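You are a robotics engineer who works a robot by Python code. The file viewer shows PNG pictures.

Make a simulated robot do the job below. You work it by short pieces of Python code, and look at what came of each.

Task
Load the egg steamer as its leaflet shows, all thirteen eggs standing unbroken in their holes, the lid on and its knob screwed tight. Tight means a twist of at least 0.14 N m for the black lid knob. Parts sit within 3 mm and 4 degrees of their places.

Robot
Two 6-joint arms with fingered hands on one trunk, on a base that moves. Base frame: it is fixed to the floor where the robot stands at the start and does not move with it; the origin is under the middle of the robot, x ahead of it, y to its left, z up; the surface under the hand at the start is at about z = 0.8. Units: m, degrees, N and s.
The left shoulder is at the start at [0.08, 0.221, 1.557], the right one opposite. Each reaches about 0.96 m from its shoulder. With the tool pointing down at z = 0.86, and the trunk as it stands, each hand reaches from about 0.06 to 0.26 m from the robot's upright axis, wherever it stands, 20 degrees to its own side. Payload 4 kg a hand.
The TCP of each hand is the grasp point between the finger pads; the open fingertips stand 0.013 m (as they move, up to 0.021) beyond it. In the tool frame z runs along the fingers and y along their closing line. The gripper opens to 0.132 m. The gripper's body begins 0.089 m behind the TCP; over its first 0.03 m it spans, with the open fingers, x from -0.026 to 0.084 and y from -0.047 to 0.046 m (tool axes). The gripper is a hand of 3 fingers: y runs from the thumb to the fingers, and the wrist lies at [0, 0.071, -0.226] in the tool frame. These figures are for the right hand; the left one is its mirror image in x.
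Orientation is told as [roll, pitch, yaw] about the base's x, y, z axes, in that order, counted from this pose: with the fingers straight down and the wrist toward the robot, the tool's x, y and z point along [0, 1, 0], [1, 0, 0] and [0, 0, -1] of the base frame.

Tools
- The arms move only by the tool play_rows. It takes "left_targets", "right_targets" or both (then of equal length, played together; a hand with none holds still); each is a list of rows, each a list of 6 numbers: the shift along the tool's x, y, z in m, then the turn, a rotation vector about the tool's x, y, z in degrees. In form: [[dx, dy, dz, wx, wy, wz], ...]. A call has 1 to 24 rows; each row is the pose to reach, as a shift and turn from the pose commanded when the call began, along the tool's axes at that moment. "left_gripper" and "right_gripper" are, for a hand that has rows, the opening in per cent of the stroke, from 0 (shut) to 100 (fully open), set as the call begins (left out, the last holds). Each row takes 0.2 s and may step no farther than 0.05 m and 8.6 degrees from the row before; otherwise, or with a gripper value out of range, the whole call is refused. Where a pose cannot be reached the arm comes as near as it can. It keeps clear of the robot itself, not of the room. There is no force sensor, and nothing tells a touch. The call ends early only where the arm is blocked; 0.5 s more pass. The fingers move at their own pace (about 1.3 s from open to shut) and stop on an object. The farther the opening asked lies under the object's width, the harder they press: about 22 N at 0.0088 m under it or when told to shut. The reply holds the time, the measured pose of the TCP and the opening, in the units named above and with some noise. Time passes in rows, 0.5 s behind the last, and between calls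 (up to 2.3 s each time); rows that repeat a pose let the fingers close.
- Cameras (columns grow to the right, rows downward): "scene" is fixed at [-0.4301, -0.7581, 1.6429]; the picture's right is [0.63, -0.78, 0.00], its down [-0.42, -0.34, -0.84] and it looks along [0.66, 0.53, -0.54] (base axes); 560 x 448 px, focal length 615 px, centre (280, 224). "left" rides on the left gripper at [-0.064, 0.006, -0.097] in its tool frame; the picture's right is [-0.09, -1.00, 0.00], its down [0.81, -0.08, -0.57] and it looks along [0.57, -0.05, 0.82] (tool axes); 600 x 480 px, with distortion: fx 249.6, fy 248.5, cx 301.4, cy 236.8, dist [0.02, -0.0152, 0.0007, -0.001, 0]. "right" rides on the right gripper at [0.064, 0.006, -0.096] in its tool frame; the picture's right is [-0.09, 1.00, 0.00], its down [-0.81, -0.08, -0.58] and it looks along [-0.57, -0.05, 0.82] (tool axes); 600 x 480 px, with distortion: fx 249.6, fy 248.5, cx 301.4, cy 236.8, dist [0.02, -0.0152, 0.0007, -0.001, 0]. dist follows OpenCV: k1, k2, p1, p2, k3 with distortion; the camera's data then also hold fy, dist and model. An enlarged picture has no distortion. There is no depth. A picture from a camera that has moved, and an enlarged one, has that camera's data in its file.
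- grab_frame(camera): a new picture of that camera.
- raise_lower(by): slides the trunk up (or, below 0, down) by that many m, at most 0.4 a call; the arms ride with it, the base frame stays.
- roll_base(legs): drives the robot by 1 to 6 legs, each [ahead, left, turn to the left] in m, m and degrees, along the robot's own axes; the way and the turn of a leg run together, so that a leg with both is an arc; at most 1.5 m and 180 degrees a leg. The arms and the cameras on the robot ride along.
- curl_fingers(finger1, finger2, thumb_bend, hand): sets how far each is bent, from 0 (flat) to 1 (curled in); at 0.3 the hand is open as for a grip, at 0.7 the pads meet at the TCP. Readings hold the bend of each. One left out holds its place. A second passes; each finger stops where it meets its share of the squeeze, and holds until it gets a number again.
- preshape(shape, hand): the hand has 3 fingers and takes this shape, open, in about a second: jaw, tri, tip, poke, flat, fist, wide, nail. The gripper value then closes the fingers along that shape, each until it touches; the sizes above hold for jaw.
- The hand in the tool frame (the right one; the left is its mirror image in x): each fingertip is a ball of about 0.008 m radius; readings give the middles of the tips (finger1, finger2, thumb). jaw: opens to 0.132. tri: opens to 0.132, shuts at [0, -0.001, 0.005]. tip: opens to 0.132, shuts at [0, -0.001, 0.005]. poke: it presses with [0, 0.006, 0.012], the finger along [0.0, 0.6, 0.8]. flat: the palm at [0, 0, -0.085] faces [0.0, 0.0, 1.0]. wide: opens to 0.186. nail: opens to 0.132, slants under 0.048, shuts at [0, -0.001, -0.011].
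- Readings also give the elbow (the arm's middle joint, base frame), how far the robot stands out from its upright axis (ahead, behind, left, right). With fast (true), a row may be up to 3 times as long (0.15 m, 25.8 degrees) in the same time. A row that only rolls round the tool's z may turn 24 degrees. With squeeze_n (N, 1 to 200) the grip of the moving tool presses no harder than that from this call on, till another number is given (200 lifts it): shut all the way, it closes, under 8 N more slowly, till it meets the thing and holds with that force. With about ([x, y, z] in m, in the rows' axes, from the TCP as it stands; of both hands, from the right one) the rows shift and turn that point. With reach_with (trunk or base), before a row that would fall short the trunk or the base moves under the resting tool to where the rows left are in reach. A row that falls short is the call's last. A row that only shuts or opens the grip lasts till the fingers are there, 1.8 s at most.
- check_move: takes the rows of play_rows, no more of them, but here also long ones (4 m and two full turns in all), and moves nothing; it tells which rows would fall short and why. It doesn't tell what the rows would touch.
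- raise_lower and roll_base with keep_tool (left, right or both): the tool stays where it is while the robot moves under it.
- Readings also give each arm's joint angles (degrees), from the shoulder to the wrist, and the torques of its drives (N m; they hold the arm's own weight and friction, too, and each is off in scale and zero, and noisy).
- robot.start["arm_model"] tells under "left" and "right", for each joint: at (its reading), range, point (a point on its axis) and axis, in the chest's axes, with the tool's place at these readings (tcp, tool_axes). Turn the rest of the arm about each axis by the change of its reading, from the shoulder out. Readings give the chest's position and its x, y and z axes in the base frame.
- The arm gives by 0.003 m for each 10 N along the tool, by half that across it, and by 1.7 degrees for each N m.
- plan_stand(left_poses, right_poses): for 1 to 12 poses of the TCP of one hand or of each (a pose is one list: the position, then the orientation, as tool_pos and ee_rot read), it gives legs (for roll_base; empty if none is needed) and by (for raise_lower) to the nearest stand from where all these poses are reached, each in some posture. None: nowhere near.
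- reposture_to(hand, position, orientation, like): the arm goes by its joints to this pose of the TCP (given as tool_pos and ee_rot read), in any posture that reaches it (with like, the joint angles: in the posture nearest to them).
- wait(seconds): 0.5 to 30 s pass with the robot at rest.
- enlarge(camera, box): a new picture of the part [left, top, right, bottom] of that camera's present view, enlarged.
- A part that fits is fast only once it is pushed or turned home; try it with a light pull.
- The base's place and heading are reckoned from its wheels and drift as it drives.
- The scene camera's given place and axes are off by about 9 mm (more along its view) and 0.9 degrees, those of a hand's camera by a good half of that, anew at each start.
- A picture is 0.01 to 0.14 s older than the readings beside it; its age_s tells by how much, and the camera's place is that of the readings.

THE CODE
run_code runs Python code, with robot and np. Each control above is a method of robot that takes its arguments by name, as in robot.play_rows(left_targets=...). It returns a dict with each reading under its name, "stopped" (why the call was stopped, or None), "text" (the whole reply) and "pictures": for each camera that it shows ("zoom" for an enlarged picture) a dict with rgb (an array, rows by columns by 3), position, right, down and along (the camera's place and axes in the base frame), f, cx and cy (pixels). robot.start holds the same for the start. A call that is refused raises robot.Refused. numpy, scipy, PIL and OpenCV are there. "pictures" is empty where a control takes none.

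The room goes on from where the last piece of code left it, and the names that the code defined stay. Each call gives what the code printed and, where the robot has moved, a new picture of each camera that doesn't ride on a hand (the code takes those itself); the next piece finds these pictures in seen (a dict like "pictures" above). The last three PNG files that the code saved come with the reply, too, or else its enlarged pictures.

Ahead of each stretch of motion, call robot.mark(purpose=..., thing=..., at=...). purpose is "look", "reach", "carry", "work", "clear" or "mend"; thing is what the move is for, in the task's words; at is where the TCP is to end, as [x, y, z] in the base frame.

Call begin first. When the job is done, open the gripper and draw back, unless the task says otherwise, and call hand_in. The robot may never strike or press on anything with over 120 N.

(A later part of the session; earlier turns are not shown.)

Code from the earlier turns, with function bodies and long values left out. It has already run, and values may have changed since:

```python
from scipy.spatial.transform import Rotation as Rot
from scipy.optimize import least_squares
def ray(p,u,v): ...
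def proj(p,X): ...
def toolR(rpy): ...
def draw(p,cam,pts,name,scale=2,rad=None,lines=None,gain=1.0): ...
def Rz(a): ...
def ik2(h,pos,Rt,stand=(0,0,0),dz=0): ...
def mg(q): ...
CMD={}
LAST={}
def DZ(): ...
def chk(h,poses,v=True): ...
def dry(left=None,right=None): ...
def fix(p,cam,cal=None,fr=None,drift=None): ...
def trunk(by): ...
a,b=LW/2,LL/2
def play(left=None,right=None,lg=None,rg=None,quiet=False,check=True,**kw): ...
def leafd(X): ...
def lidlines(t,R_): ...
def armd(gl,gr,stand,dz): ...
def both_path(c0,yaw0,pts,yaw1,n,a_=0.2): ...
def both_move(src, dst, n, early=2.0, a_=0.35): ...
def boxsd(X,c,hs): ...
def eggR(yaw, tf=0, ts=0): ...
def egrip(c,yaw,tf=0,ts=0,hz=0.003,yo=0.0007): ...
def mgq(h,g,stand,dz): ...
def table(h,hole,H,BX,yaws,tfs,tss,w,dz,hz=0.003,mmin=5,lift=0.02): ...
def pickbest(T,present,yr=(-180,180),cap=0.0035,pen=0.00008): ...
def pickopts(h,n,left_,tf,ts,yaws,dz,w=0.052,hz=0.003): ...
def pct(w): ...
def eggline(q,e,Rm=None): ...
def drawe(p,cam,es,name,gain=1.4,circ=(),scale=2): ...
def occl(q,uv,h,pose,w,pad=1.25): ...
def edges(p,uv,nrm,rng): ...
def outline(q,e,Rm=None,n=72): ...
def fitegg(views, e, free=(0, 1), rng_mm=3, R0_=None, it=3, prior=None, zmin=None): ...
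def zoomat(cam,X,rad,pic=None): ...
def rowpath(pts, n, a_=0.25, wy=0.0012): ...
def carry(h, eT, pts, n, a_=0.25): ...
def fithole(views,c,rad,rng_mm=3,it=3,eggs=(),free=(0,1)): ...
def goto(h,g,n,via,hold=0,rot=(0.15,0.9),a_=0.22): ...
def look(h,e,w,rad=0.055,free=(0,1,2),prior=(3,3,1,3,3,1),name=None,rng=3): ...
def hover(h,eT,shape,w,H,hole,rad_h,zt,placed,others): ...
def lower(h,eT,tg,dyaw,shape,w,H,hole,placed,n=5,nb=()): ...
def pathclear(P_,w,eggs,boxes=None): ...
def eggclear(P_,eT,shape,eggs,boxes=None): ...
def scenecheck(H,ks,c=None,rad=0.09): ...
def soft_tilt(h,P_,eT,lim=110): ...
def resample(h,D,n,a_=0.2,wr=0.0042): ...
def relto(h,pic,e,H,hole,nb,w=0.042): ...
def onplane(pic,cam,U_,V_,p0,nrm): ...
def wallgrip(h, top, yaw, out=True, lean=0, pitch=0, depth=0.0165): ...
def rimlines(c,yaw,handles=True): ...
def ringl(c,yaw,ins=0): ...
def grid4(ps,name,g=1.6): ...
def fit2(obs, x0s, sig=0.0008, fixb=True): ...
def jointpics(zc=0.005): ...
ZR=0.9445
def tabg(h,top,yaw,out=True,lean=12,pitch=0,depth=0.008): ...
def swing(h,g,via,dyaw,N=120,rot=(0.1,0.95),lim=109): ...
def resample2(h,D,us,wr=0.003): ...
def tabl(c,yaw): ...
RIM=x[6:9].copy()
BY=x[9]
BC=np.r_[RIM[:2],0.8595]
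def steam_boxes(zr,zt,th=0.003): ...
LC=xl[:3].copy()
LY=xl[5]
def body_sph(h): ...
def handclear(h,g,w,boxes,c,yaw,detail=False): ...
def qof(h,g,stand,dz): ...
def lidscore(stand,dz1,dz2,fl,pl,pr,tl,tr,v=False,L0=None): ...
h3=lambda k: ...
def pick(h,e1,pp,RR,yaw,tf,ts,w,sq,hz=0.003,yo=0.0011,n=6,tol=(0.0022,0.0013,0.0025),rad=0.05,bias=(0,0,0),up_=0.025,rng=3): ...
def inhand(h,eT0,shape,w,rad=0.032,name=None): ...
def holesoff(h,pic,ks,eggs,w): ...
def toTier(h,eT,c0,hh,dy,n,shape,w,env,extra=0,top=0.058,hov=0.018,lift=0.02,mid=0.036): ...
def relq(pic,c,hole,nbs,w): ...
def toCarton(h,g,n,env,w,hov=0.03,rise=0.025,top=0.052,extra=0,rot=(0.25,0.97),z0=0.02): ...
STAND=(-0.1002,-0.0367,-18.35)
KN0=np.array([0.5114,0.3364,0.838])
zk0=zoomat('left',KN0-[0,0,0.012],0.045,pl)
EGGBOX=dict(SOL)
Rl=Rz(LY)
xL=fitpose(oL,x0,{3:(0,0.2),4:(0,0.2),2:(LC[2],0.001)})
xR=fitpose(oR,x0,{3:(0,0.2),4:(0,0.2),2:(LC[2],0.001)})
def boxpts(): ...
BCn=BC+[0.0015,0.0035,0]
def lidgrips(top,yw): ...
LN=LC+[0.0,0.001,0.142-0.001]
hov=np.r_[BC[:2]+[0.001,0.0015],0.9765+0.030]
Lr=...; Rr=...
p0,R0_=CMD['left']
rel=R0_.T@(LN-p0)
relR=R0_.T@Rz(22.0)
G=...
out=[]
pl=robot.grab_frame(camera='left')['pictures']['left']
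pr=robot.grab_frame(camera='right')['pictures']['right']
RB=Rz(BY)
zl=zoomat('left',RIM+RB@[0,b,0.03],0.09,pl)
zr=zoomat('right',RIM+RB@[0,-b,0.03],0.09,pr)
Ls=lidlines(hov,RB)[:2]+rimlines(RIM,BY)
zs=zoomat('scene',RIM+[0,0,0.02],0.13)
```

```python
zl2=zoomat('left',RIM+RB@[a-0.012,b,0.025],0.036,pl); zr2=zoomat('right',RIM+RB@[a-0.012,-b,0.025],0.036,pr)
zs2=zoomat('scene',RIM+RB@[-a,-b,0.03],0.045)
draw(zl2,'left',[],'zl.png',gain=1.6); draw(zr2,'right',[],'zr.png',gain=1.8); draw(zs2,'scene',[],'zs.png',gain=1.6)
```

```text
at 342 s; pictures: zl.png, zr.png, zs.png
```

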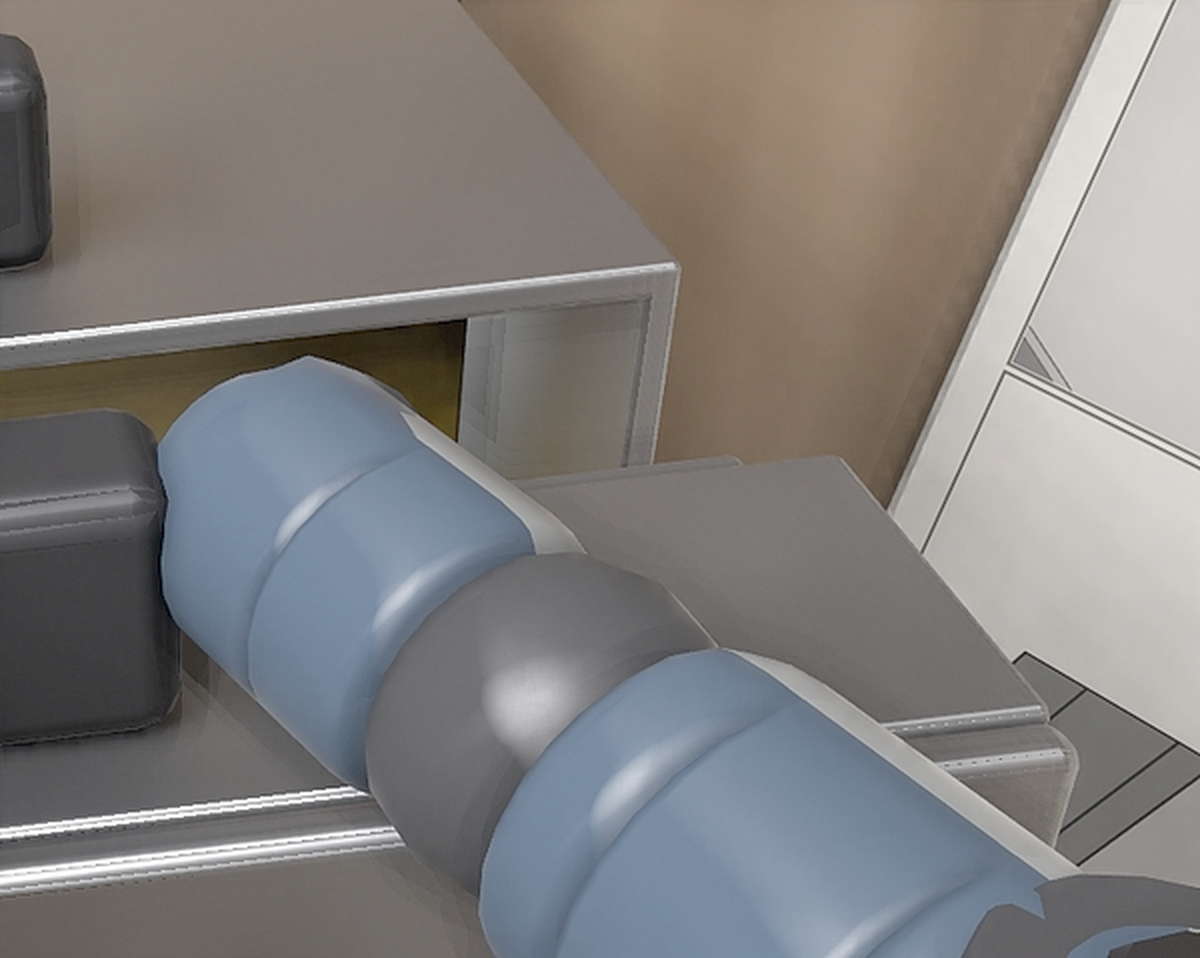

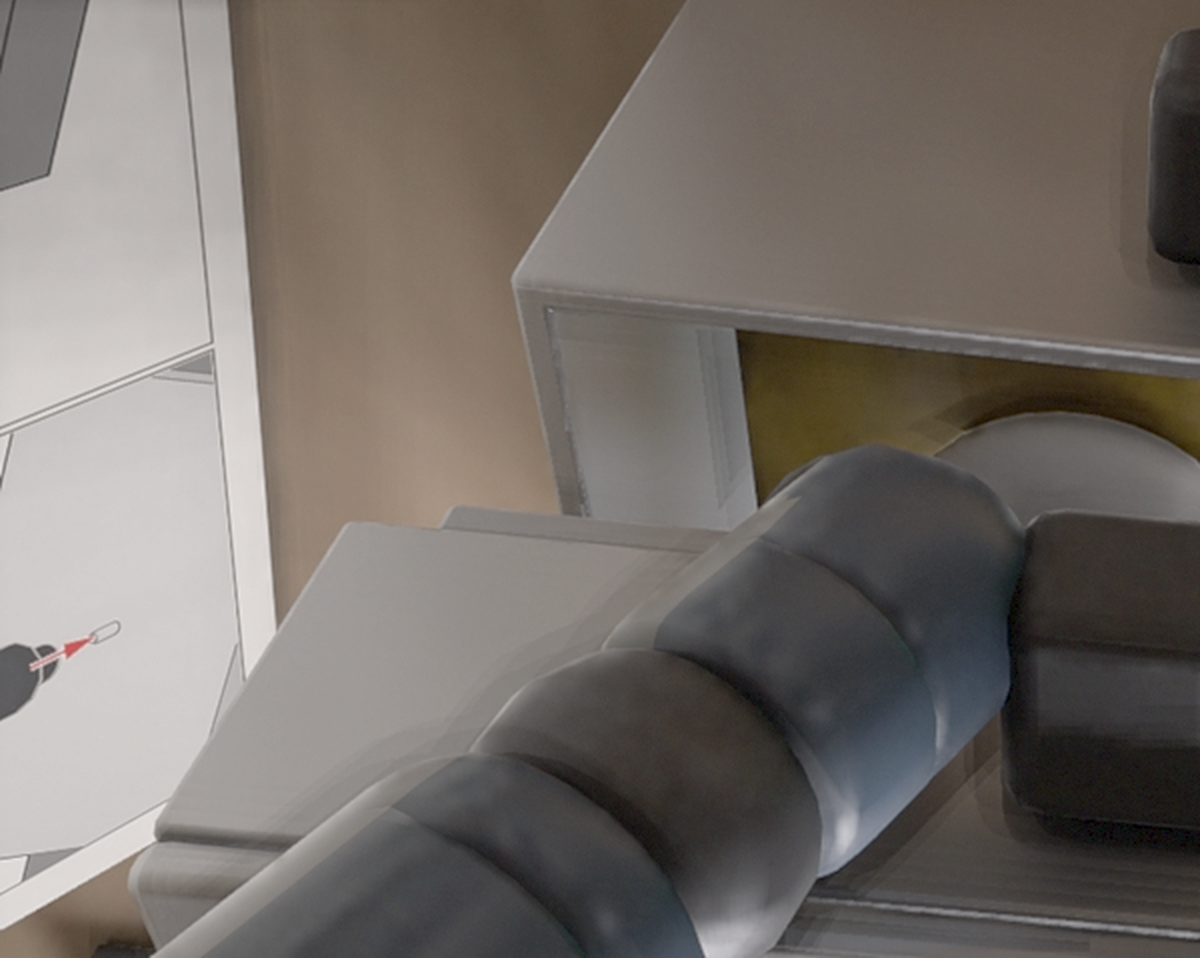

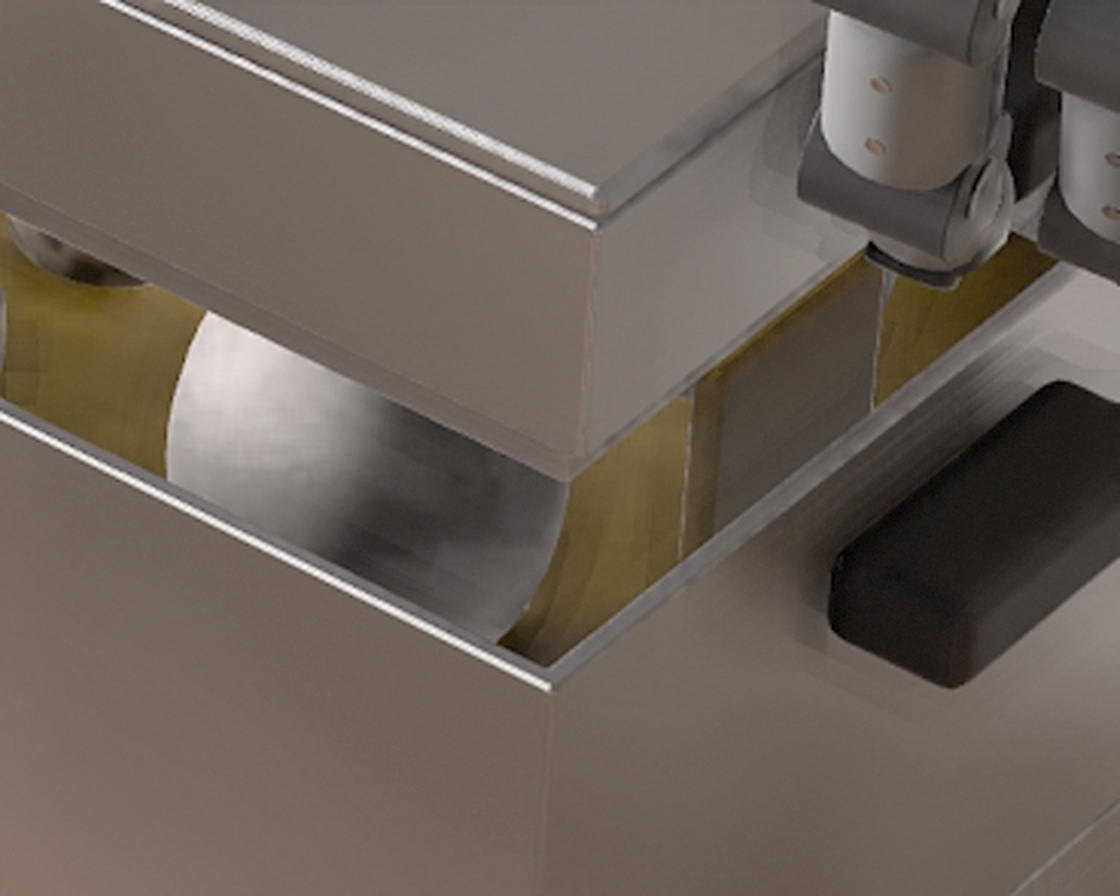

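```python
obs=[(1,zl2,'left',680,263,[a,b,0]),(0,zl2,'left',839,454,[a,b,-0.032]),(0,zl2,'left',1052,712,[a,b,-0.003]),(0,zl2,'left',1085,755,[a,b,0]),
(1,zl,'left',820,226,[a,b,-0.085]),(1,zl,'left',361,279,[-a,b,-0.085]),(0,zl,'left',665,921,[0,0,0]),
(1,zl,'left',693,349,[0.0215,b,-0.010]),(0,zl,'left',739,518,[0.0215,b,-0.009]),(0,zl,'left',480,549,[-0.0215,b,-0.009]),
(1,zr2,'right',511,283,[a,-b,0]),(0,zr2,'right',346,520,[a,-b,-0.032]),(0,zr2,'right',152,832,[a,-b,-0.003]),(0,zr2,'right',124,878,[a,-b,0]),
(1,zr,'right',365,195,[a,-b,-0.085]),(1,zr,'right',838,250,[-a,-b,-0.085]),(0,zr,'right',535,890,[0,0,0]),
(1,zs2,'scene',551,689,[-a,-b,0]),(0,zs2,'scene',583,458,[-a,-b,-0.032]),(0,zs2,'scene',597,227,[-a,-b,-0.003]),(0,zs2,'scene',598,197,[-a,-b,0]),(1,zs,'scene',129,703,[-a,b,-0.085])]
xf=fit2(obs,np.r_[hov,0,0,BY,RIM,BY],sig=0.003)
print('offset mm',np.round((xf[:3]-xf[6:9])*1000,1),'yaw',round(xf[5]-xf[9],2))
```

```text
res [0.2 0.2 0.1 0.5 0.3 0.6 1.  1.1 1.8 1.4 0.2 0.1 0.5 0.1 0.3 0.1 1.1 0.1 0.4 0.3 0.2 0.3]
held [ 0.4322 -0.2077  1.0059  0.0407 -0.2617 -2.7254] fixed [ 0.432  -0.2074  0.9446 -3.0408] cams [-2.5 -3.8 -0.4 -2.3 -0.8 -2.1]
offset mm [ 0.3 -0.3 61.3] yaw 0.32
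at 342 s; pictures: none, as the robot has not moved
```

```python
src=(xf[:3],Rot.from_euler('xyz',xf[3:6],degrees=True).as_matrix()); dst=(np.r_[xf[6:8],xf[8]+0.032+0.0095],Rz(xf[9]))
Lr,Rr=both_move(src,dst,5); chk('left',Lr); chk('right',Rr)
r=play(left=Lr,right=Rr)
pl=robot.grab_frame(camera='left')['pictures']['left']; pr=robot.grab_frame(camera='right')['pictures']['right']
zl2=zoomat('left',RIM+RB@[a-0.012,b,0.015],0.036,pl); zr2=zoomat('right',RIM+RB@[a-0.012,-b,0.015],0.036,pr)
zs2=zoomat('scene',RIM+RB@[-a,-b,0.02],0.045)
draw(zl2,'left',[],'zl.png',gain=1.6); draw(zr2,'right',[],'zr.png',gain=1.8); draw(zs2,'scene',[],'zs.png',gain=1.6)
```

```text
left n 5 step [0.006 0.213] margins [14, 14, 14, 15, 15]
right n 5 step [0.006 0.213] margins [15, 15, 16, 16, 16]
left [ 0.4439 -0.081   0.9781] [0.1, 3.1, 165.5] w 0.0337 err mm [ 0.7 -0.3  2.7] deg [ 0.3 -0.3 -0.1] q [-14.9, -0.7, 0.0, 95.9, -15.6, -54.5, -156.7]
right [ 0.4286 -0.3324  0.9743] [-6.4, 3.1, -172.6] w 0.034 err mm [-2.3 -1.6  0.7] deg [-0.1 -0.1 -0. ] q [-6.2, 10.9, 0.0, 81.1, 22.6, -53.8, 155.5]
t 343.5 chest [-0.097, -0.0399, 1.5825]
at 344 s; pictures: scene, zl.png, zr.png, zs.png
```

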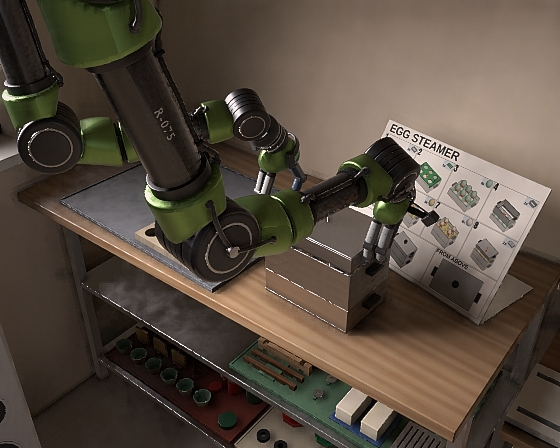

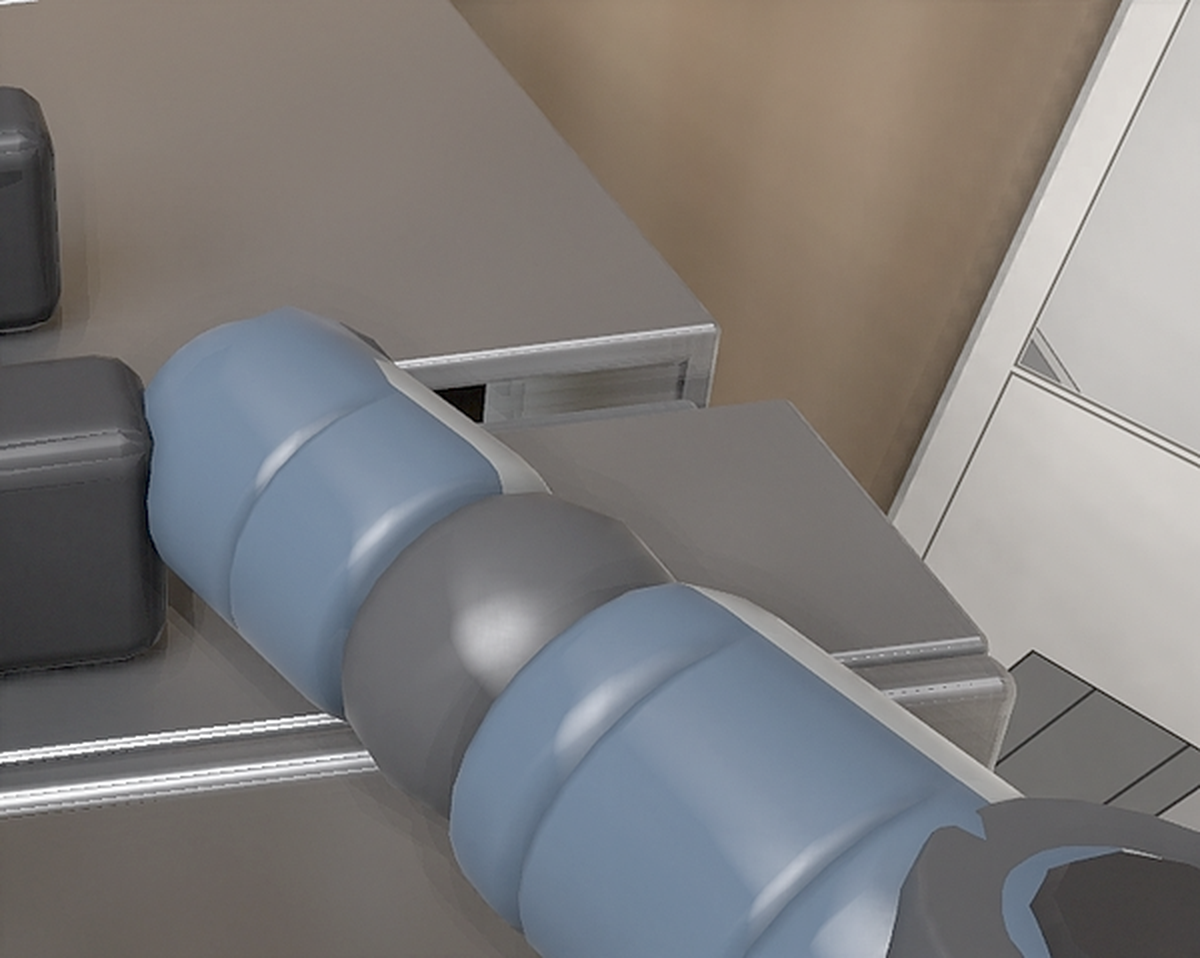

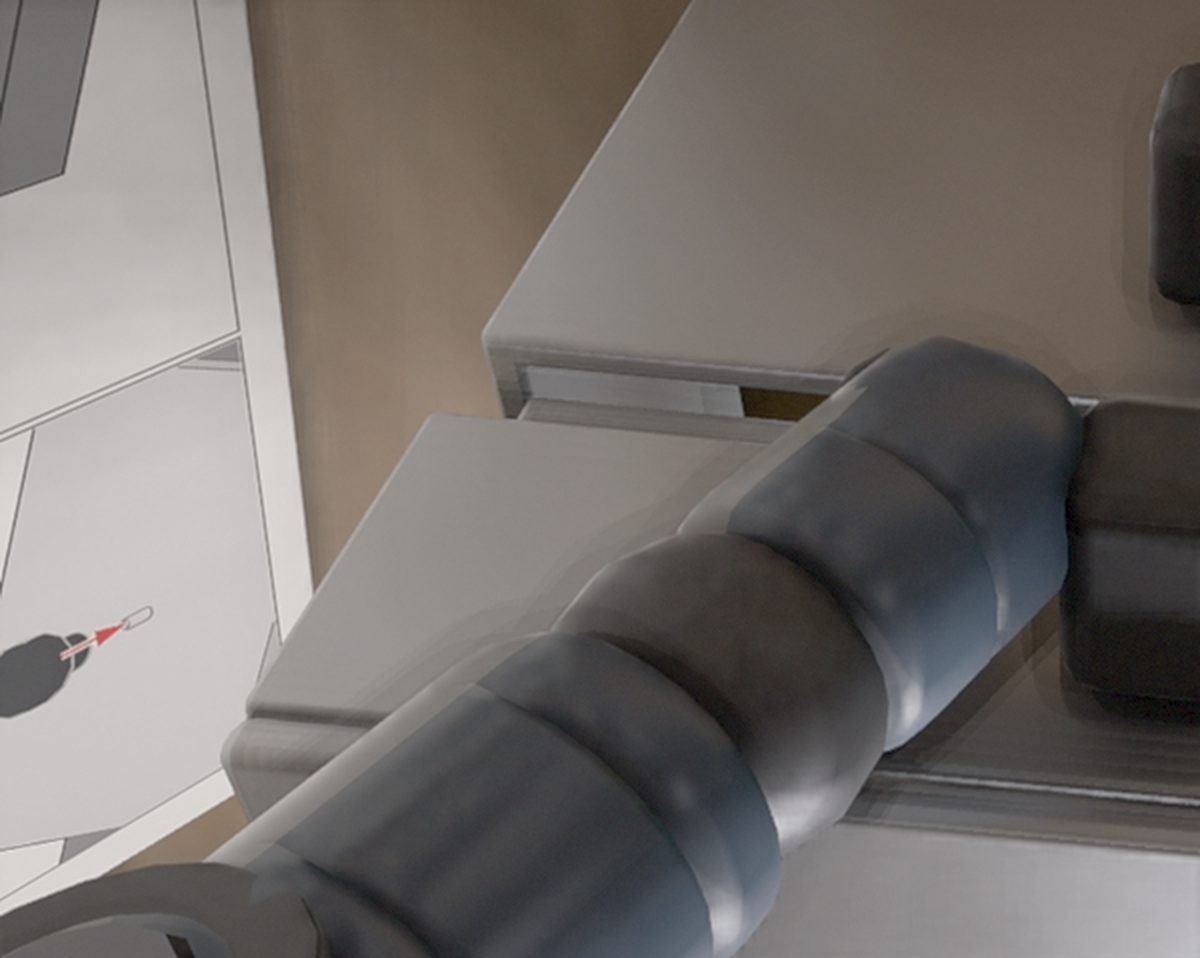

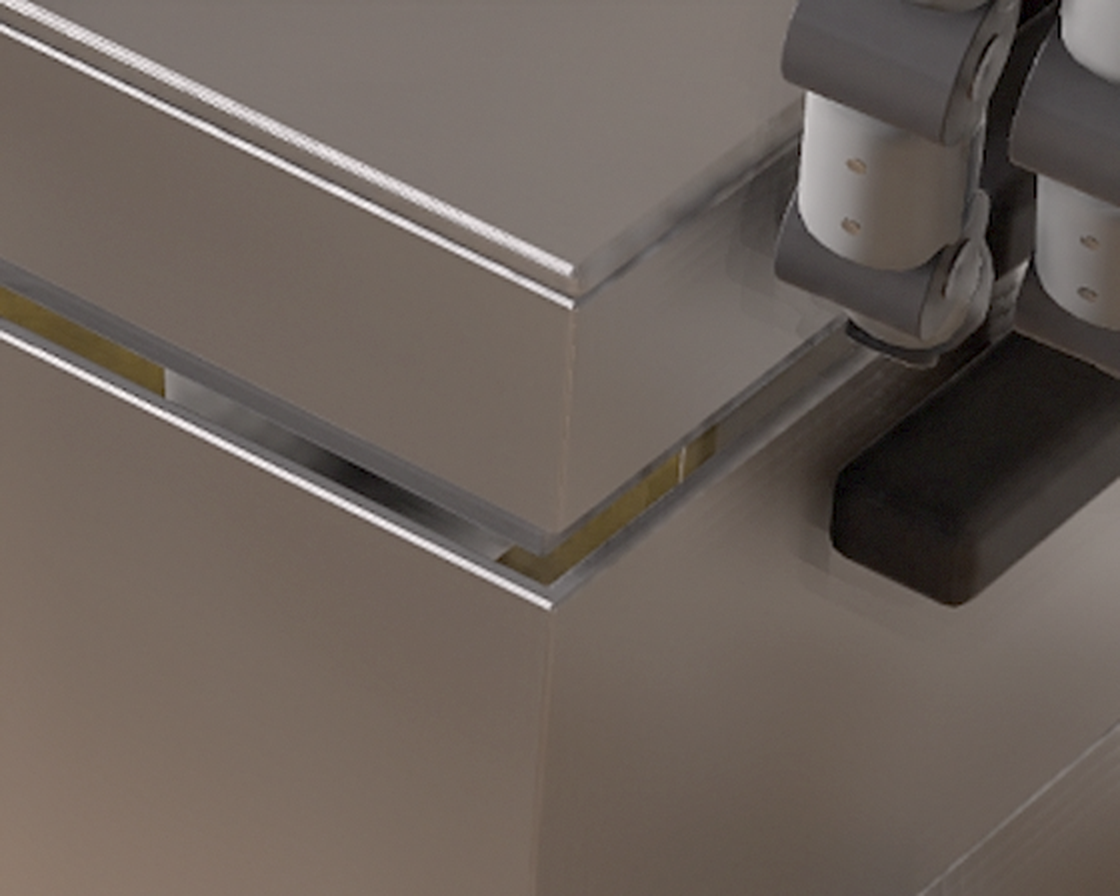

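```python
obs=[(1,zl2,'left',720,323,[a,b,0]),(0,zl2,'left',790,399,[a,b,-0.032]),(0,zl2,'left',988,643,[a,b,-0.003]),(0,zl2,'left',1021,683,[a,b,0]),
(1,zr2,'right',481,338,[a,-b,0]),(0,zr2,'right',431,413,[a,-b,-0.032]),(0,zr2,'right',245,709,[a,-b,-0.003]),(0,zr2,'right',217,753,[a,-b,0]),
(1,zs2,'scene',551,607,[-a,-b,0]),(0,zs2,'scene',560,533,[-a,-b,-0.032]),(0,zs2,'scene',573,306,[-a,-b,-0.003]),(0,zs2,'scene',575,274,[-a,-b,0])]
xg=fit2(obs,np.r_[dst[0],0,0,BY,xf[6:10]],sig=0.003)
print('offset mm',np.round((xg[:3]-xg[6:9])*1000,1),'yaw',round(xg[5]-xg[9],2))
# direct: lid corner relative to the rim corner, for a few assumed gaps
for nm,p_,c_,t_,l_ in (('L',zl2,'left',(720,323),(790,399)),('R',zr2,'right',(481,338),(431,413)),('S',zs2,'scene',(551,607),(560,533))):
    o_,d1=ray(fix(p_,c_),t_[0]/2,t_[1]/2); _,d2=ray(fix(p_,c_),l_[0]/2,l_[1]/2); T_=o_+d1*(ZR-o_[2])/d1[2]
    print(nm,[ (g_,np.round(((o_+d2*(ZR+g_/1000-o_[2])/d2[2])-T_)@RB*1000,1)[:2].tolist()) for g_ in (8.5,9.5,10.5,11.5)])
```

```text
res [0.  0.1 0.3 0.3 0.1 0.1 0.3 0.1 0.2 0.3 0.4 0.4]
held [ 0.4325 -0.2076  0.9862  0.0642 -0.2771 -3.2634] fixed [ 0.4323 -0.2071  0.9446 -2.9213] cams [-2.4 -2.3 -0.3 -1.8 -0.8 -0. ]
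offset mm [ 0.2 -0.5 41.6] yaw -0.34
L [(8.5, [2.0, -2.0]), (9.5, [1.5, -1.3]), (10.5, [0.9, -0.6]), (11.5, [0.4, 0.1])]
R [(8.5, [0.5, 0.4]), (9.5, [-0.2, -0.5]), (10.5, [-0.8, -1.4]), (11.5, [-1.4, -2.3])]
S [(8.5, [1.2, 0.4]), (9.5, [0.1, -0.3]), (10.5, [-1.0, -1.0]), (11.5, [-2.1, -1.7])]
at 344 s; pictures: none, as the robot has not moved
```

```python
src=(xg[:3],Rot.from_euler('xyz',xg[3:6],degrees=True).as_matrix()); dst=(np.r_[xg[6:8],xg[8]+0.032-0.0012],Rz(xg[9]))
Lr,Rr=both_move(src,dst,5,early=3.0)
r=play(left=Lr,right=Rr)
pl=robot.grab_frame(camera='left')['pictures']['left']; pr=robot.grab_frame(camera='right')['pictures']['right']
zl2=zoomat('left',RIM+RB@[a-0.012,b,0.01],0.036,pl); zr2=zoomat('right',RIM+RB@[a-0.012,-b,0.01],0.036,pr)
zs2=zoomat('scene',RIM+RB@[-a,-b,0.01],0.045)
draw(zl2,'left',[],'zl.png',gain=1.6); draw(zr2,'right',[],'zr.png',gain=1.8); draw(zs2,'scene',[],'zs.png',gain=1.6)
print(np.round(LAST['left_joint torques'],2),np.round(LAST['right_joint torques'],2))
```

```text
left [ 0.4427 -0.081   0.9669] [0.4, 2.7, 166.2] w 0.034 err mm [ 0.6 -0.8  2.5] deg [ 0.2 -0.1  0.2] q [-14.6, -0.8, 0.0, 94.2, -15.7, -53.0, -155.8]
right [ 0.429  -0.3312  0.9649] [-6.6, 3.1, -172.1] w 0.034 err mm [-2.3 -0.9  2. ] deg [ 0.2 -0.3  0.1] q [-6.3, 11.2, 0.0, 79.1, 23.4, -52.5, 154.2]
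t 344.8 chest [-0.0975, -0.0401, 1.5826]
[-0.42  7.63  0.67  8.16 -0.16  0.18 -0.24] [ 1.17 12.98  0.19  6.98  0.14  0.55 -0.19]
at 345 s; pictures: scene, zl.png, zr.png, zs.png
```

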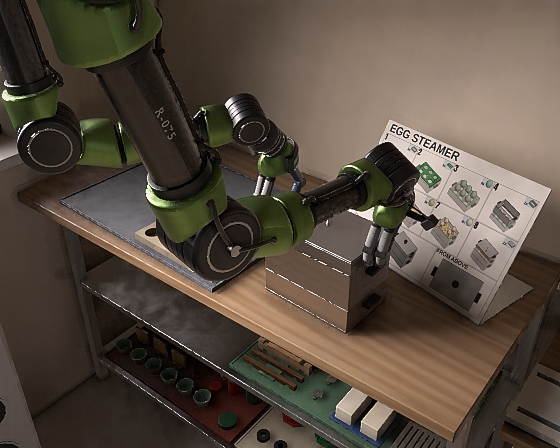

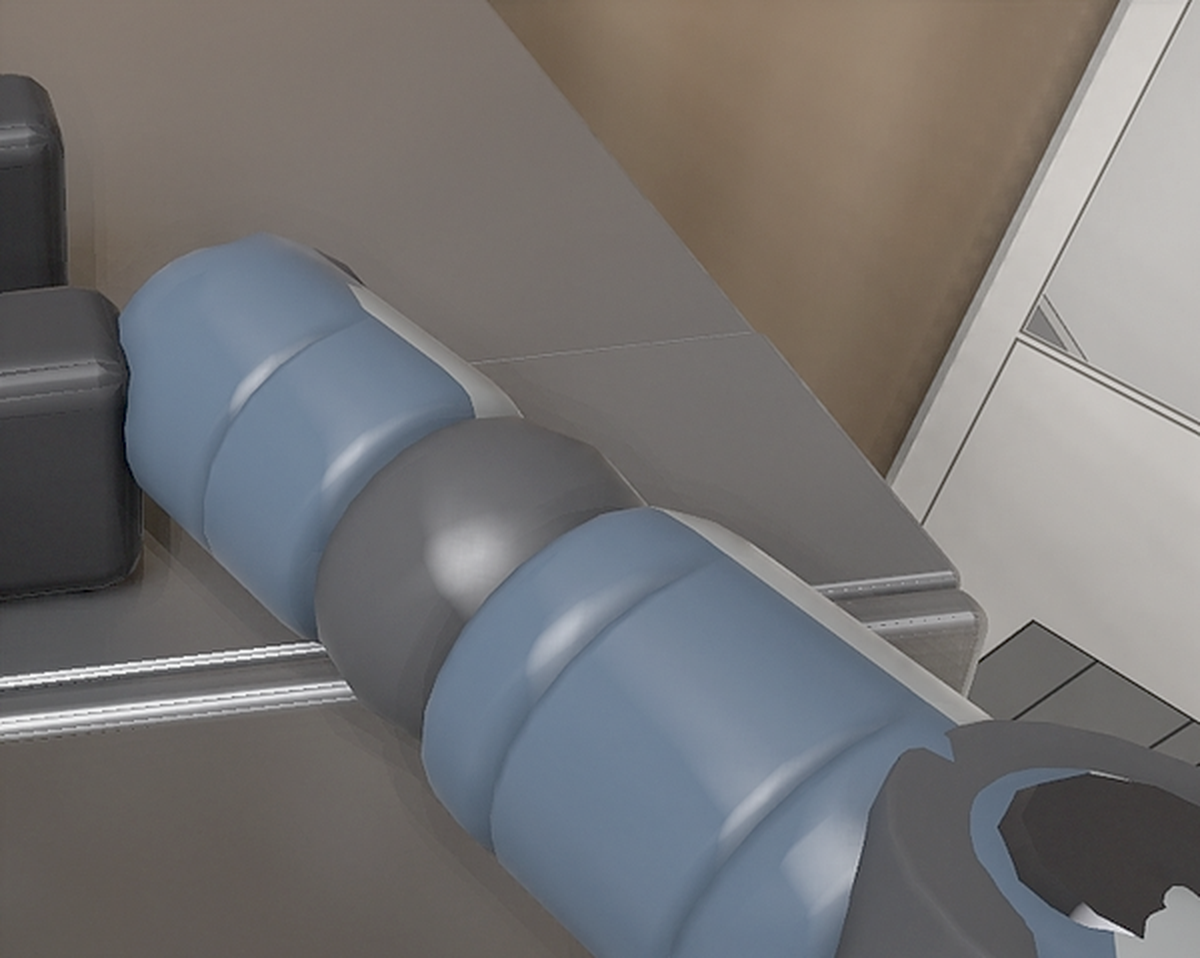

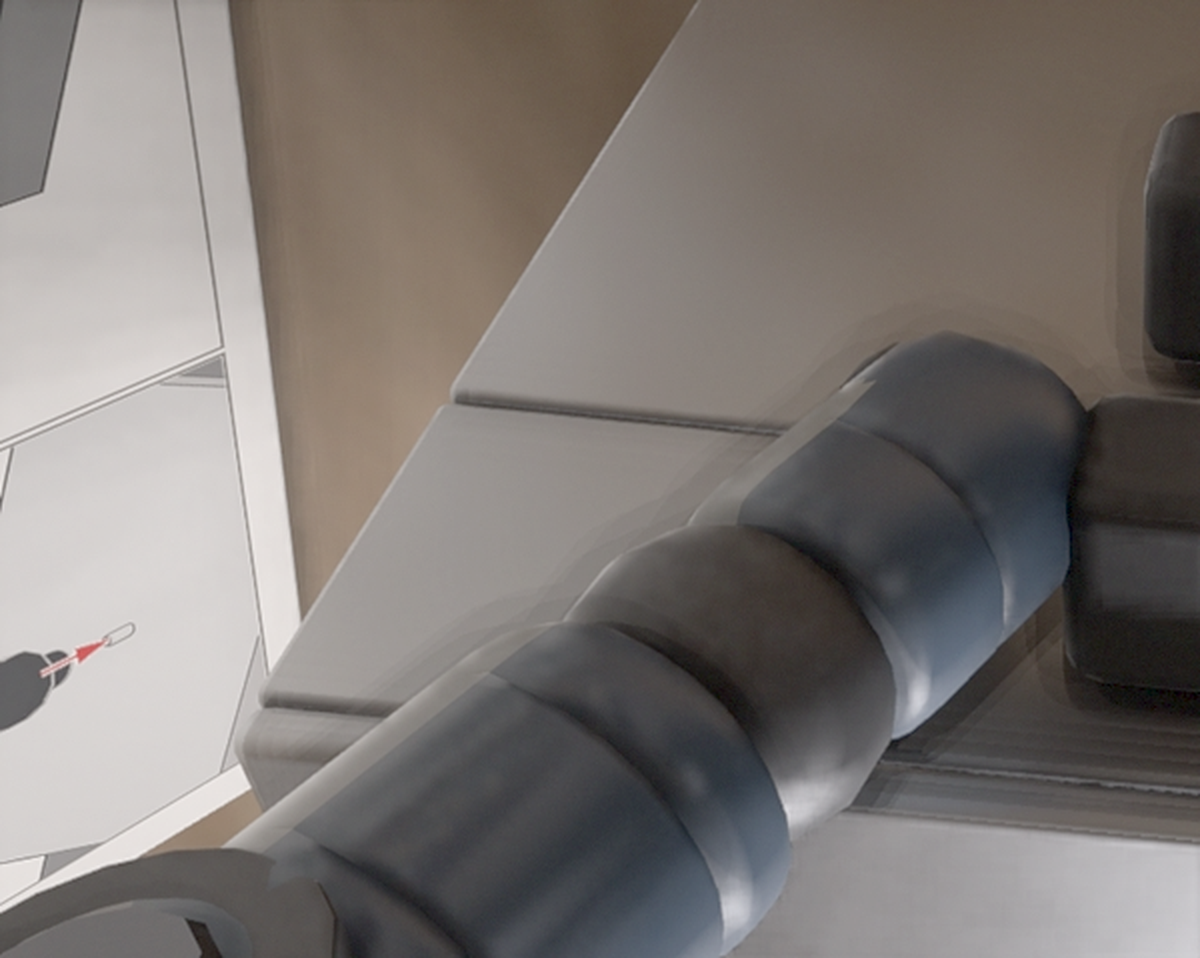

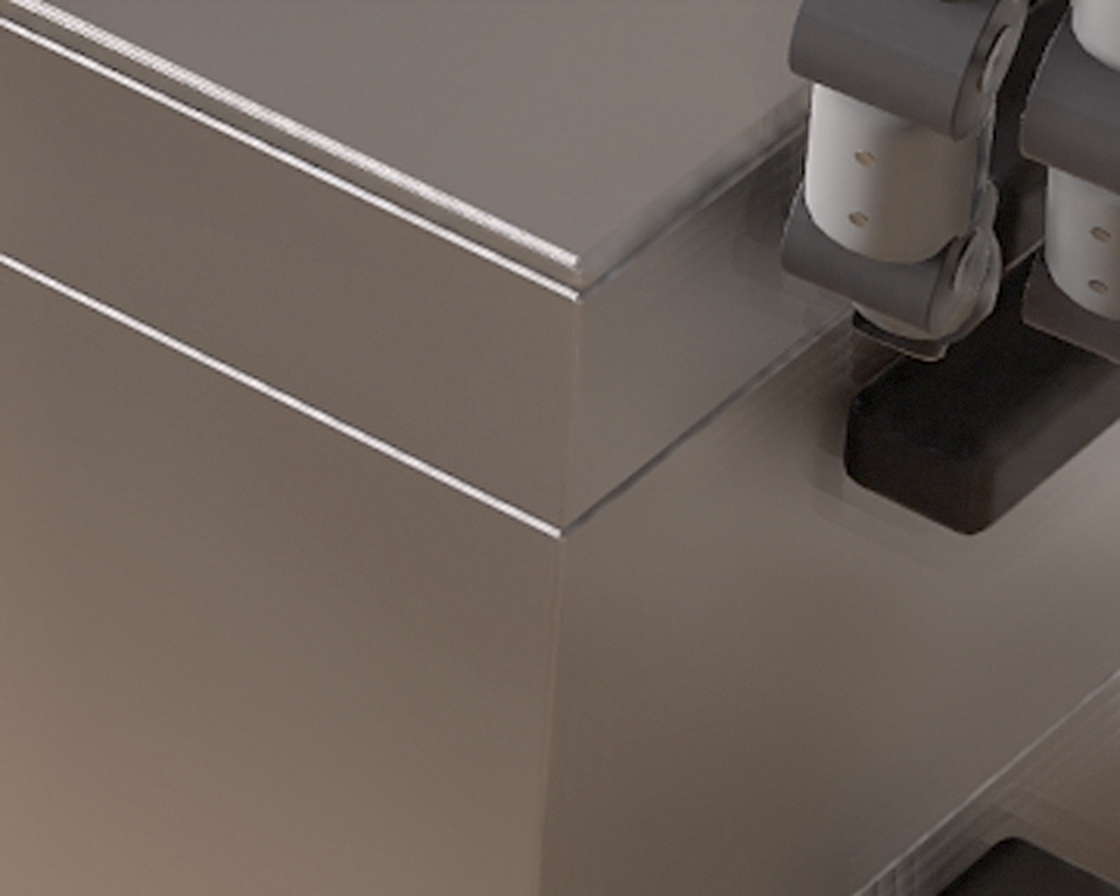

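```python
ST=np.array([0.4345,-0.2040,0.9765])   # stud base as the left camera places it
for dz in (0.025,0.0,-0.03):
    print('dz',dz)
    for yw in range(150,-211,-15):
        g=(ST+[0,0,0.028],toolR([0,0,yw])); o=ik2('left',*g,STAND,dz)
        g2=(KN0+[0,0,-0.003],toolR([0,0,yw])); o2=ik2('left',*g2,STAND,dz)
        print(yw,np.round(o[0]) if o else None,round(mg(o[0])) if o else None,' | pick',np.round(o2[0]) if o2 else None)
```

```text
dz 0.025
150 [ -26.   12.    0.   86.  -10.  -59. -164.] 8  | pick [ 47.  21.   0.  43.  45. -51.  96.]
135 [-23.  12.   0.  87.   2. -58. 176.] -4  | pick [ 48.  26.   0.  35.  46. -59.  81.]
120 [-21.  12.   0.  86.  15. -61. 157.] 15  | pick [ 48.  33.   0.  22.  45. -64.  66.]
105 [-19.  14.   0.  84.  25. -66. 139.] 33  | pick None
90 [-18.  16.   0.  81.  33. -73. 123.] 42  | pick None
75 [-17.  18.   0.  78.  37. -82. 109.] 33  | pick None
60 [-16.  21.   0.  73.  40. -90.  96.] 25  | pick None
45 [-17.  24.   0.  69.  40. -98.  84.] 17  | pick None
30 [ -17.   27.    0.   64.   37. -106.   71.] 9  | pick None
15 [ -18.   30.    0.   59.   33. -113.   58.] 2  | pick None
0 [ -19.   33.    0.   54.   26. -118.   44.] -3  | pick None
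-15 [ -21.   35.    0.   51.   18. -122.   29.] -7  | pick None
-30 [ -22.   36.    0.   48.    8. -124.   13.] -9  | pick None
-45 [ -24.   37.    0.   48.   -2. -124.   -3.] -9  | pick None
-60 [ -26.   36.    0.   49.  -12. -123.  -19.] -8  | pick None
-75 [ -27.   34.    0.   52.  -21. -120.  -34.] -5  | pick [ 33.  34.   0.  21. -45. -64. -65.]
-90 [ -29.   32.    0.   56.  -29. -116.  -49.] -1  | pick [ 33.  26.   0.  35. -46. -59. -81.]
-105 [ -30.   29.    0.   61.  -35. -110.  -63.] 5  | pick [ 34.  22.   0.  42. -45. -51. -95.]
-120 [ -31.   26.    0.   65.  -38. -103.  -76.] 12  | pick [  35.   18.    0.   48.  -41.  -42. -112.]
-135 [-31.  23.   0.  70. -40. -95. -89.] 20  | pick [  37.   16.    0.   51.  -30.  -34. -133.]
-150 [ -31.   20.    0.   75.  -39.  -87. -101.] 28  | pick [  39.   15.    0.   52.  -12.  -29. -162.]
-165 [ -30.   17.    0.   79.  -36.  -78. -114.] 37  | pick [ 42.  15.   0.  53.  11. -28. 164.]
-180 [ -29.   15.    0.   82.  -30.  -70. -129.] 43  | pick [ 44.  16.   0.  51.  30. -34. 135.]
-195 [ -28.   13.    0.   85.  -22.  -64. -145.] 27  | pick [ 46.  18.   0.  48.  40. -42. 113.]
-210 [ -26.   12.    0.   86.  -10.  -59. -164.] 8  | pick [ 47.  21.   0.  43.  45. -51.  96.]
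dz 0.0
150 [ -26.   12.    0.   90.  -10.  -63. -165.] 7  | pick [ 47.  18.   0.  52.  42. -55. 102.]
135 [-23.  12.   0.  90.   2. -62. 176.] -4  | pick [ 48.  22.   0.  47.  43. -64.  87.]
120 [-21.  12.   0.  90.  14. -65. 158.] 14  | pick [ 48.  26.   0.  40.  42. -72.  74.]
105 [-19.  14.   0.  88.  24. -70. 141.] 31  | pick [ 48.  32.   0.  30.  39. -77.  61.]
90 [-18.  16.   0.  85.  32. -77. 126.] 38  | pick None
75 [-17.  18.   0.  82.  37. -85. 112.] 30  | pick None
60 [-16.  21.   0.  77.  40. -93.  99.] 22  | pick None
45 [ -17.   24.    0.   73.   40. -102.   87.] 13  | pick None
30 [ -17.   27.    0.   68.   38. -109.   74.] 6  | pick None
15 [ -18.   30.    0.   64.   34. -116.   61.] -1  | pick None
0 [ -19.   32.    0.   60.   27. -122.   46.] -7  | pick None
-15 [ -21.   34.    0.   56.   19. -126.   30.] -11  | pick None
-30 [ -22.   35.    0.   54.    9. -129.   14.] -14  | pick None
-45 [ -24.   36.    0.   54.   -2. -129.   -3.] -14  | pick None
-60 [ -26.   35.    0.   55.  -13. -128.  -20.] -13  | pick [ 33.  32.   0.  29. -39. -77. -60.]
-75 [ -27.   34.    0.   57.  -22. -125.  -37.] -10  | pick [ 33.  27.   0.  39. -42. -72. -74.]
-90 [ -29.   31.    0.   61.  -30. -120.  -52.] -5  | pick [ 33.  22.   0.  47. -43. -64. -87.]
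-105 [ -30.   29.    0.   65.  -36. -114.  -66.] 1  | pick [  34.   18.    0.   52.  -42.  -56. -101.]
-120 [ -31.   26.    0.   70.  -39. -107.  -79.] 8  | pick [  35.   16.    0.   56.  -37.  -47. -117.]
-135 [-31.  23.   0.  75. -40. -99. -91.] 16  | pick [  37.   14.    0.   59.  -27.  -39. -138.]
-150 [ -31.   20.    0.   79.  -39.  -90. -104.] 25  | pick [  39.   13.    0.   60.  -10.  -34. -164.]
-165 [ -30.   17.    0.   83.  -35.  -82. -117.] 33  | pick [ 42.  13.   0.  60.   9. -34. 166.]
-180 [ -29.   15.    0.   86.  -29.  -74. -131.] 41  | pick [ 44.  14.   0.  59.  26. -39. 139.]
-195 [ -28.   13.    0.   89.  -21.  -68. -147.] 25  | pick [ 46.  15.   0.  56.  36. -46. 118.]
-210 [ -26.   12.    0.   90.  -10.  -63. -165.] 7  | pick [ 47.  18.   0.  52.  42. -55. 102.]
dz -0.03
150 [ -26.   13.    0.   94.  -10.  -68. -166.] 6  | pick [ 47.  16.   0.  61.  39. -60. 107.]
135 [-23.  13.   0.  94.   2. -67. 177.] -5  | pick [ 48.  19.   0.  57.  41. -69.  93.]
120 [-21.  13.   0.  94.  14. -69. 159.] 13  | pick [ 48.  23.   0.  51.  41. -77.  80.]
105 [-19.  14.   0.  92.  24. -74. 143.] 29  | pick [ 48.  27.   0.  45.  38. -85.  67.]
90 [-18.  16.   0.  89.  32. -81. 128.] 34  | pick [ 47.  31.   0.  37.  34. -90.  54.]
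75 [-17.  19.   0.  86.  37. -89. 115.] 26  | pick [ 46.  37.   0.  27.  28. -93.  41.]
60 [-16.  21.   0.  82.  40. -97. 102.] 18  | pick None
45 [ -17.   24.    0.   77.   41. -105.   90.] 10  | pick None
30 [ -17.   27.    0.   73.   39. -113.   77.] 2  | pick None
15 [ -18.   30.    0.   69.   35. -121.   64.] -6  | pick None
0 [ -19.   32.    0.   65.   29. -127.   49.] -12  | pick None
-15 [ -21.   34.    0.   62.   20. -131.   33.] -16  | pick None
-30 [ -22.   35.    0.   60.   10. -134.   15.] -19  | pick [ 35.  37.   0.  26. -28. -93. -40.]
-45 [ -24.   35.    0.   60.   -2. -135.   -4.] -20  | pick [ 34.  32.   0.  36. -34. -90. -54.]
-60 [ -26.   35.    0.   61.  -14. -133.  -22.] -18  | pick [ 33.  27.   0.  44. -38. -85. -66.]
-75 [ -27.   33.    0.   63.  -24. -130.  -39.] -15  | pick [ 33.  23.   0.  51. -41. -78. -79.]
-90 [ -29.   31.    0.   66.  -32. -124.  -55.] -9  | pick [ 33.  19.   0.  57. -41. -70. -92.]
-105 [ -30.   29.    0.   70.  -37. -118.  -69.] -3  | pick [  34.   16.    0.   61.  -39.  -61. -106.]
-120 [ -31.   26.    0.   75.  -40. -110.  -82.] 5  | pick [  35.   13.    0.   65.  -34.  -52. -122.]
-135 [ -31.   23.    0.   79.  -41. -102.  -95.] 13  | pick [  37.   12.    0.   67.  -24.  -45. -142.]
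-150 [ -31.   20.    0.   83.  -39.  -94. -107.] 21  | pick [  39.   11.    0.   68.   -9.  -40. -166.]
-165 [ -30.   18.    0.   87.  -35.  -86. -120.] 29  | pick [ 42.  11.   0.  68.   8. -40. 167.]
-180 [ -29.   15.    0.   90.  -29.  -78. -133.] 37  | pick [ 44.  11.   0.  67.  23. -44. 143.]
-195 [ -28.   14.    0.   93.  -20.  -72. -149.] 23  | pick [ 46.  13.   0.  65.  33. -52. 123.]
-210 [ -26.   13.    0.   94.  -10.  -68. -166.] 6  | pick [ 47.  16.   0.  61.  39. -60. 107.]
at 345 s; pictures: none, as the robot has not moved
```

```python
draw(zk0,'left',[],'zk0.png',gain=2.4)
zks=zoomat('scene',KN0-[0,0,0.015],0.045); draw(zks,'scene',[],'zks.png',gain=2.0)
```

```text
at 345 s; pictures: zk0.png, zks.png
```

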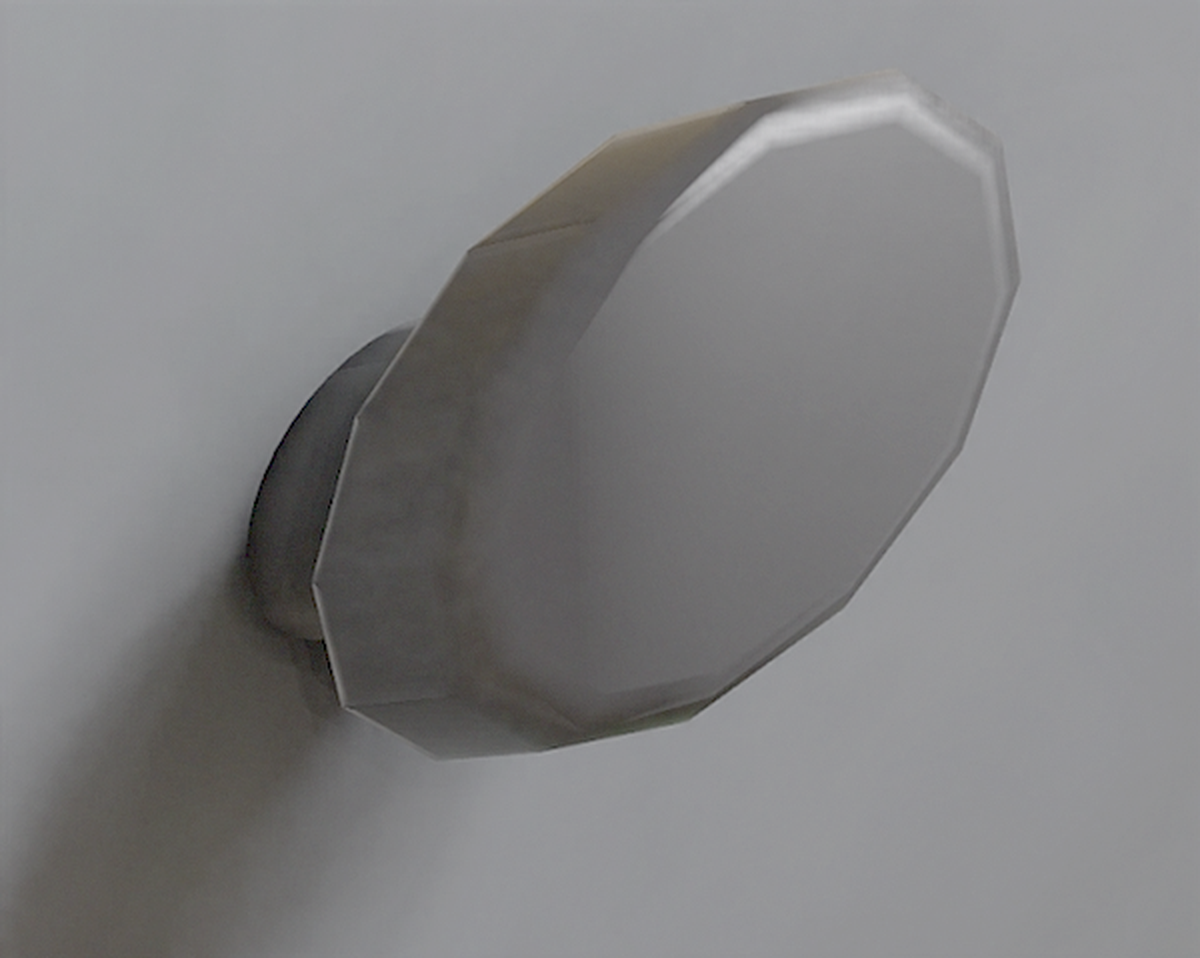

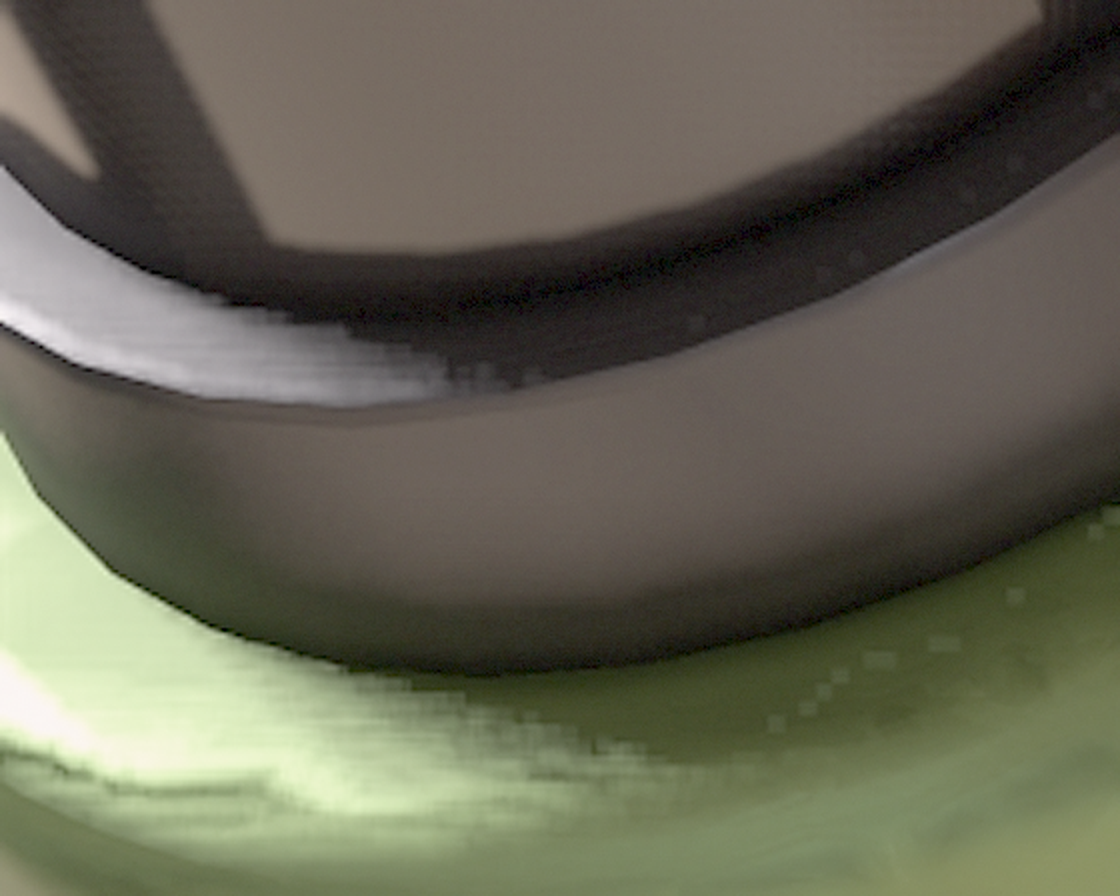

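```python
def knobv(c,ph,k,z,rad): return np.array(c)+[rad*np.cos(np.radians(ph+30*k)),rad*np.sin(np.radians(ph+30*k)),z]
bot={0:(615,136),1:(469,249),2:(357,418),3:(314,584),4:(345,708),5:(437,759)}
top={0:(745,101),-1:(895,69),-2:(1000,138),-3:(1021,277),-4:(962,447),-5:(847,603),-6:(690,720),-7:(545,751)}
q0=fix(zk0,'left')
def rs(x):
    r_=[]
    for D_,z in ((top,0),(bot,-x[3])):
        for k,uv in D_.items(): r_+=list(proj(q0,knobv([x[0],x[1],0.838],x[4],k,z,x[2]))[0]*2-uv)
    return r_
best=min((least_squares(rs,[*KN0[:2],0.016,0.013,ph],x_scale=[.001]*4+[1]) for ph in range(0,360,60)),key=lambda s:s.cost)
print(best.x,np.round(best.fun,0))
KX=best.x.copy()
stem=[(248,540),(262,480),(300,405),(350,355),(255,600),(290,632)]
def rs2(x):
    out=[]
    for u,v in stem:
        o_,d_=ray(q0,u/2,v/2); X=o_+d_*(x[1]-o_[2])/d_[2]; out.append((np.hypot(*(X[:2]-KX[:2]))-x[0])*1000)
    return out
s2=least_squares(rs2,[0.009,0.808],x_scale=[.001,.001]); print(s2.x,np.round(s2.fun,2))
```

```text
[  0.5112   0.3367   0.0168   0.0097 178.192 ] [ 1.  1.  2. -2. -2. -7. -1. -4. -2.  3. -8.  9.  2.  0.  8. -1.  1. -1. -2.  4. -0.  0. -0. -1. -0. -2.  2. -0.]
[0.009  0.8103] [-0.1  -0.08  0.2   0.05  0.02 -0.09]
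at 345 s; pictures: none, as the robot has not moved
```

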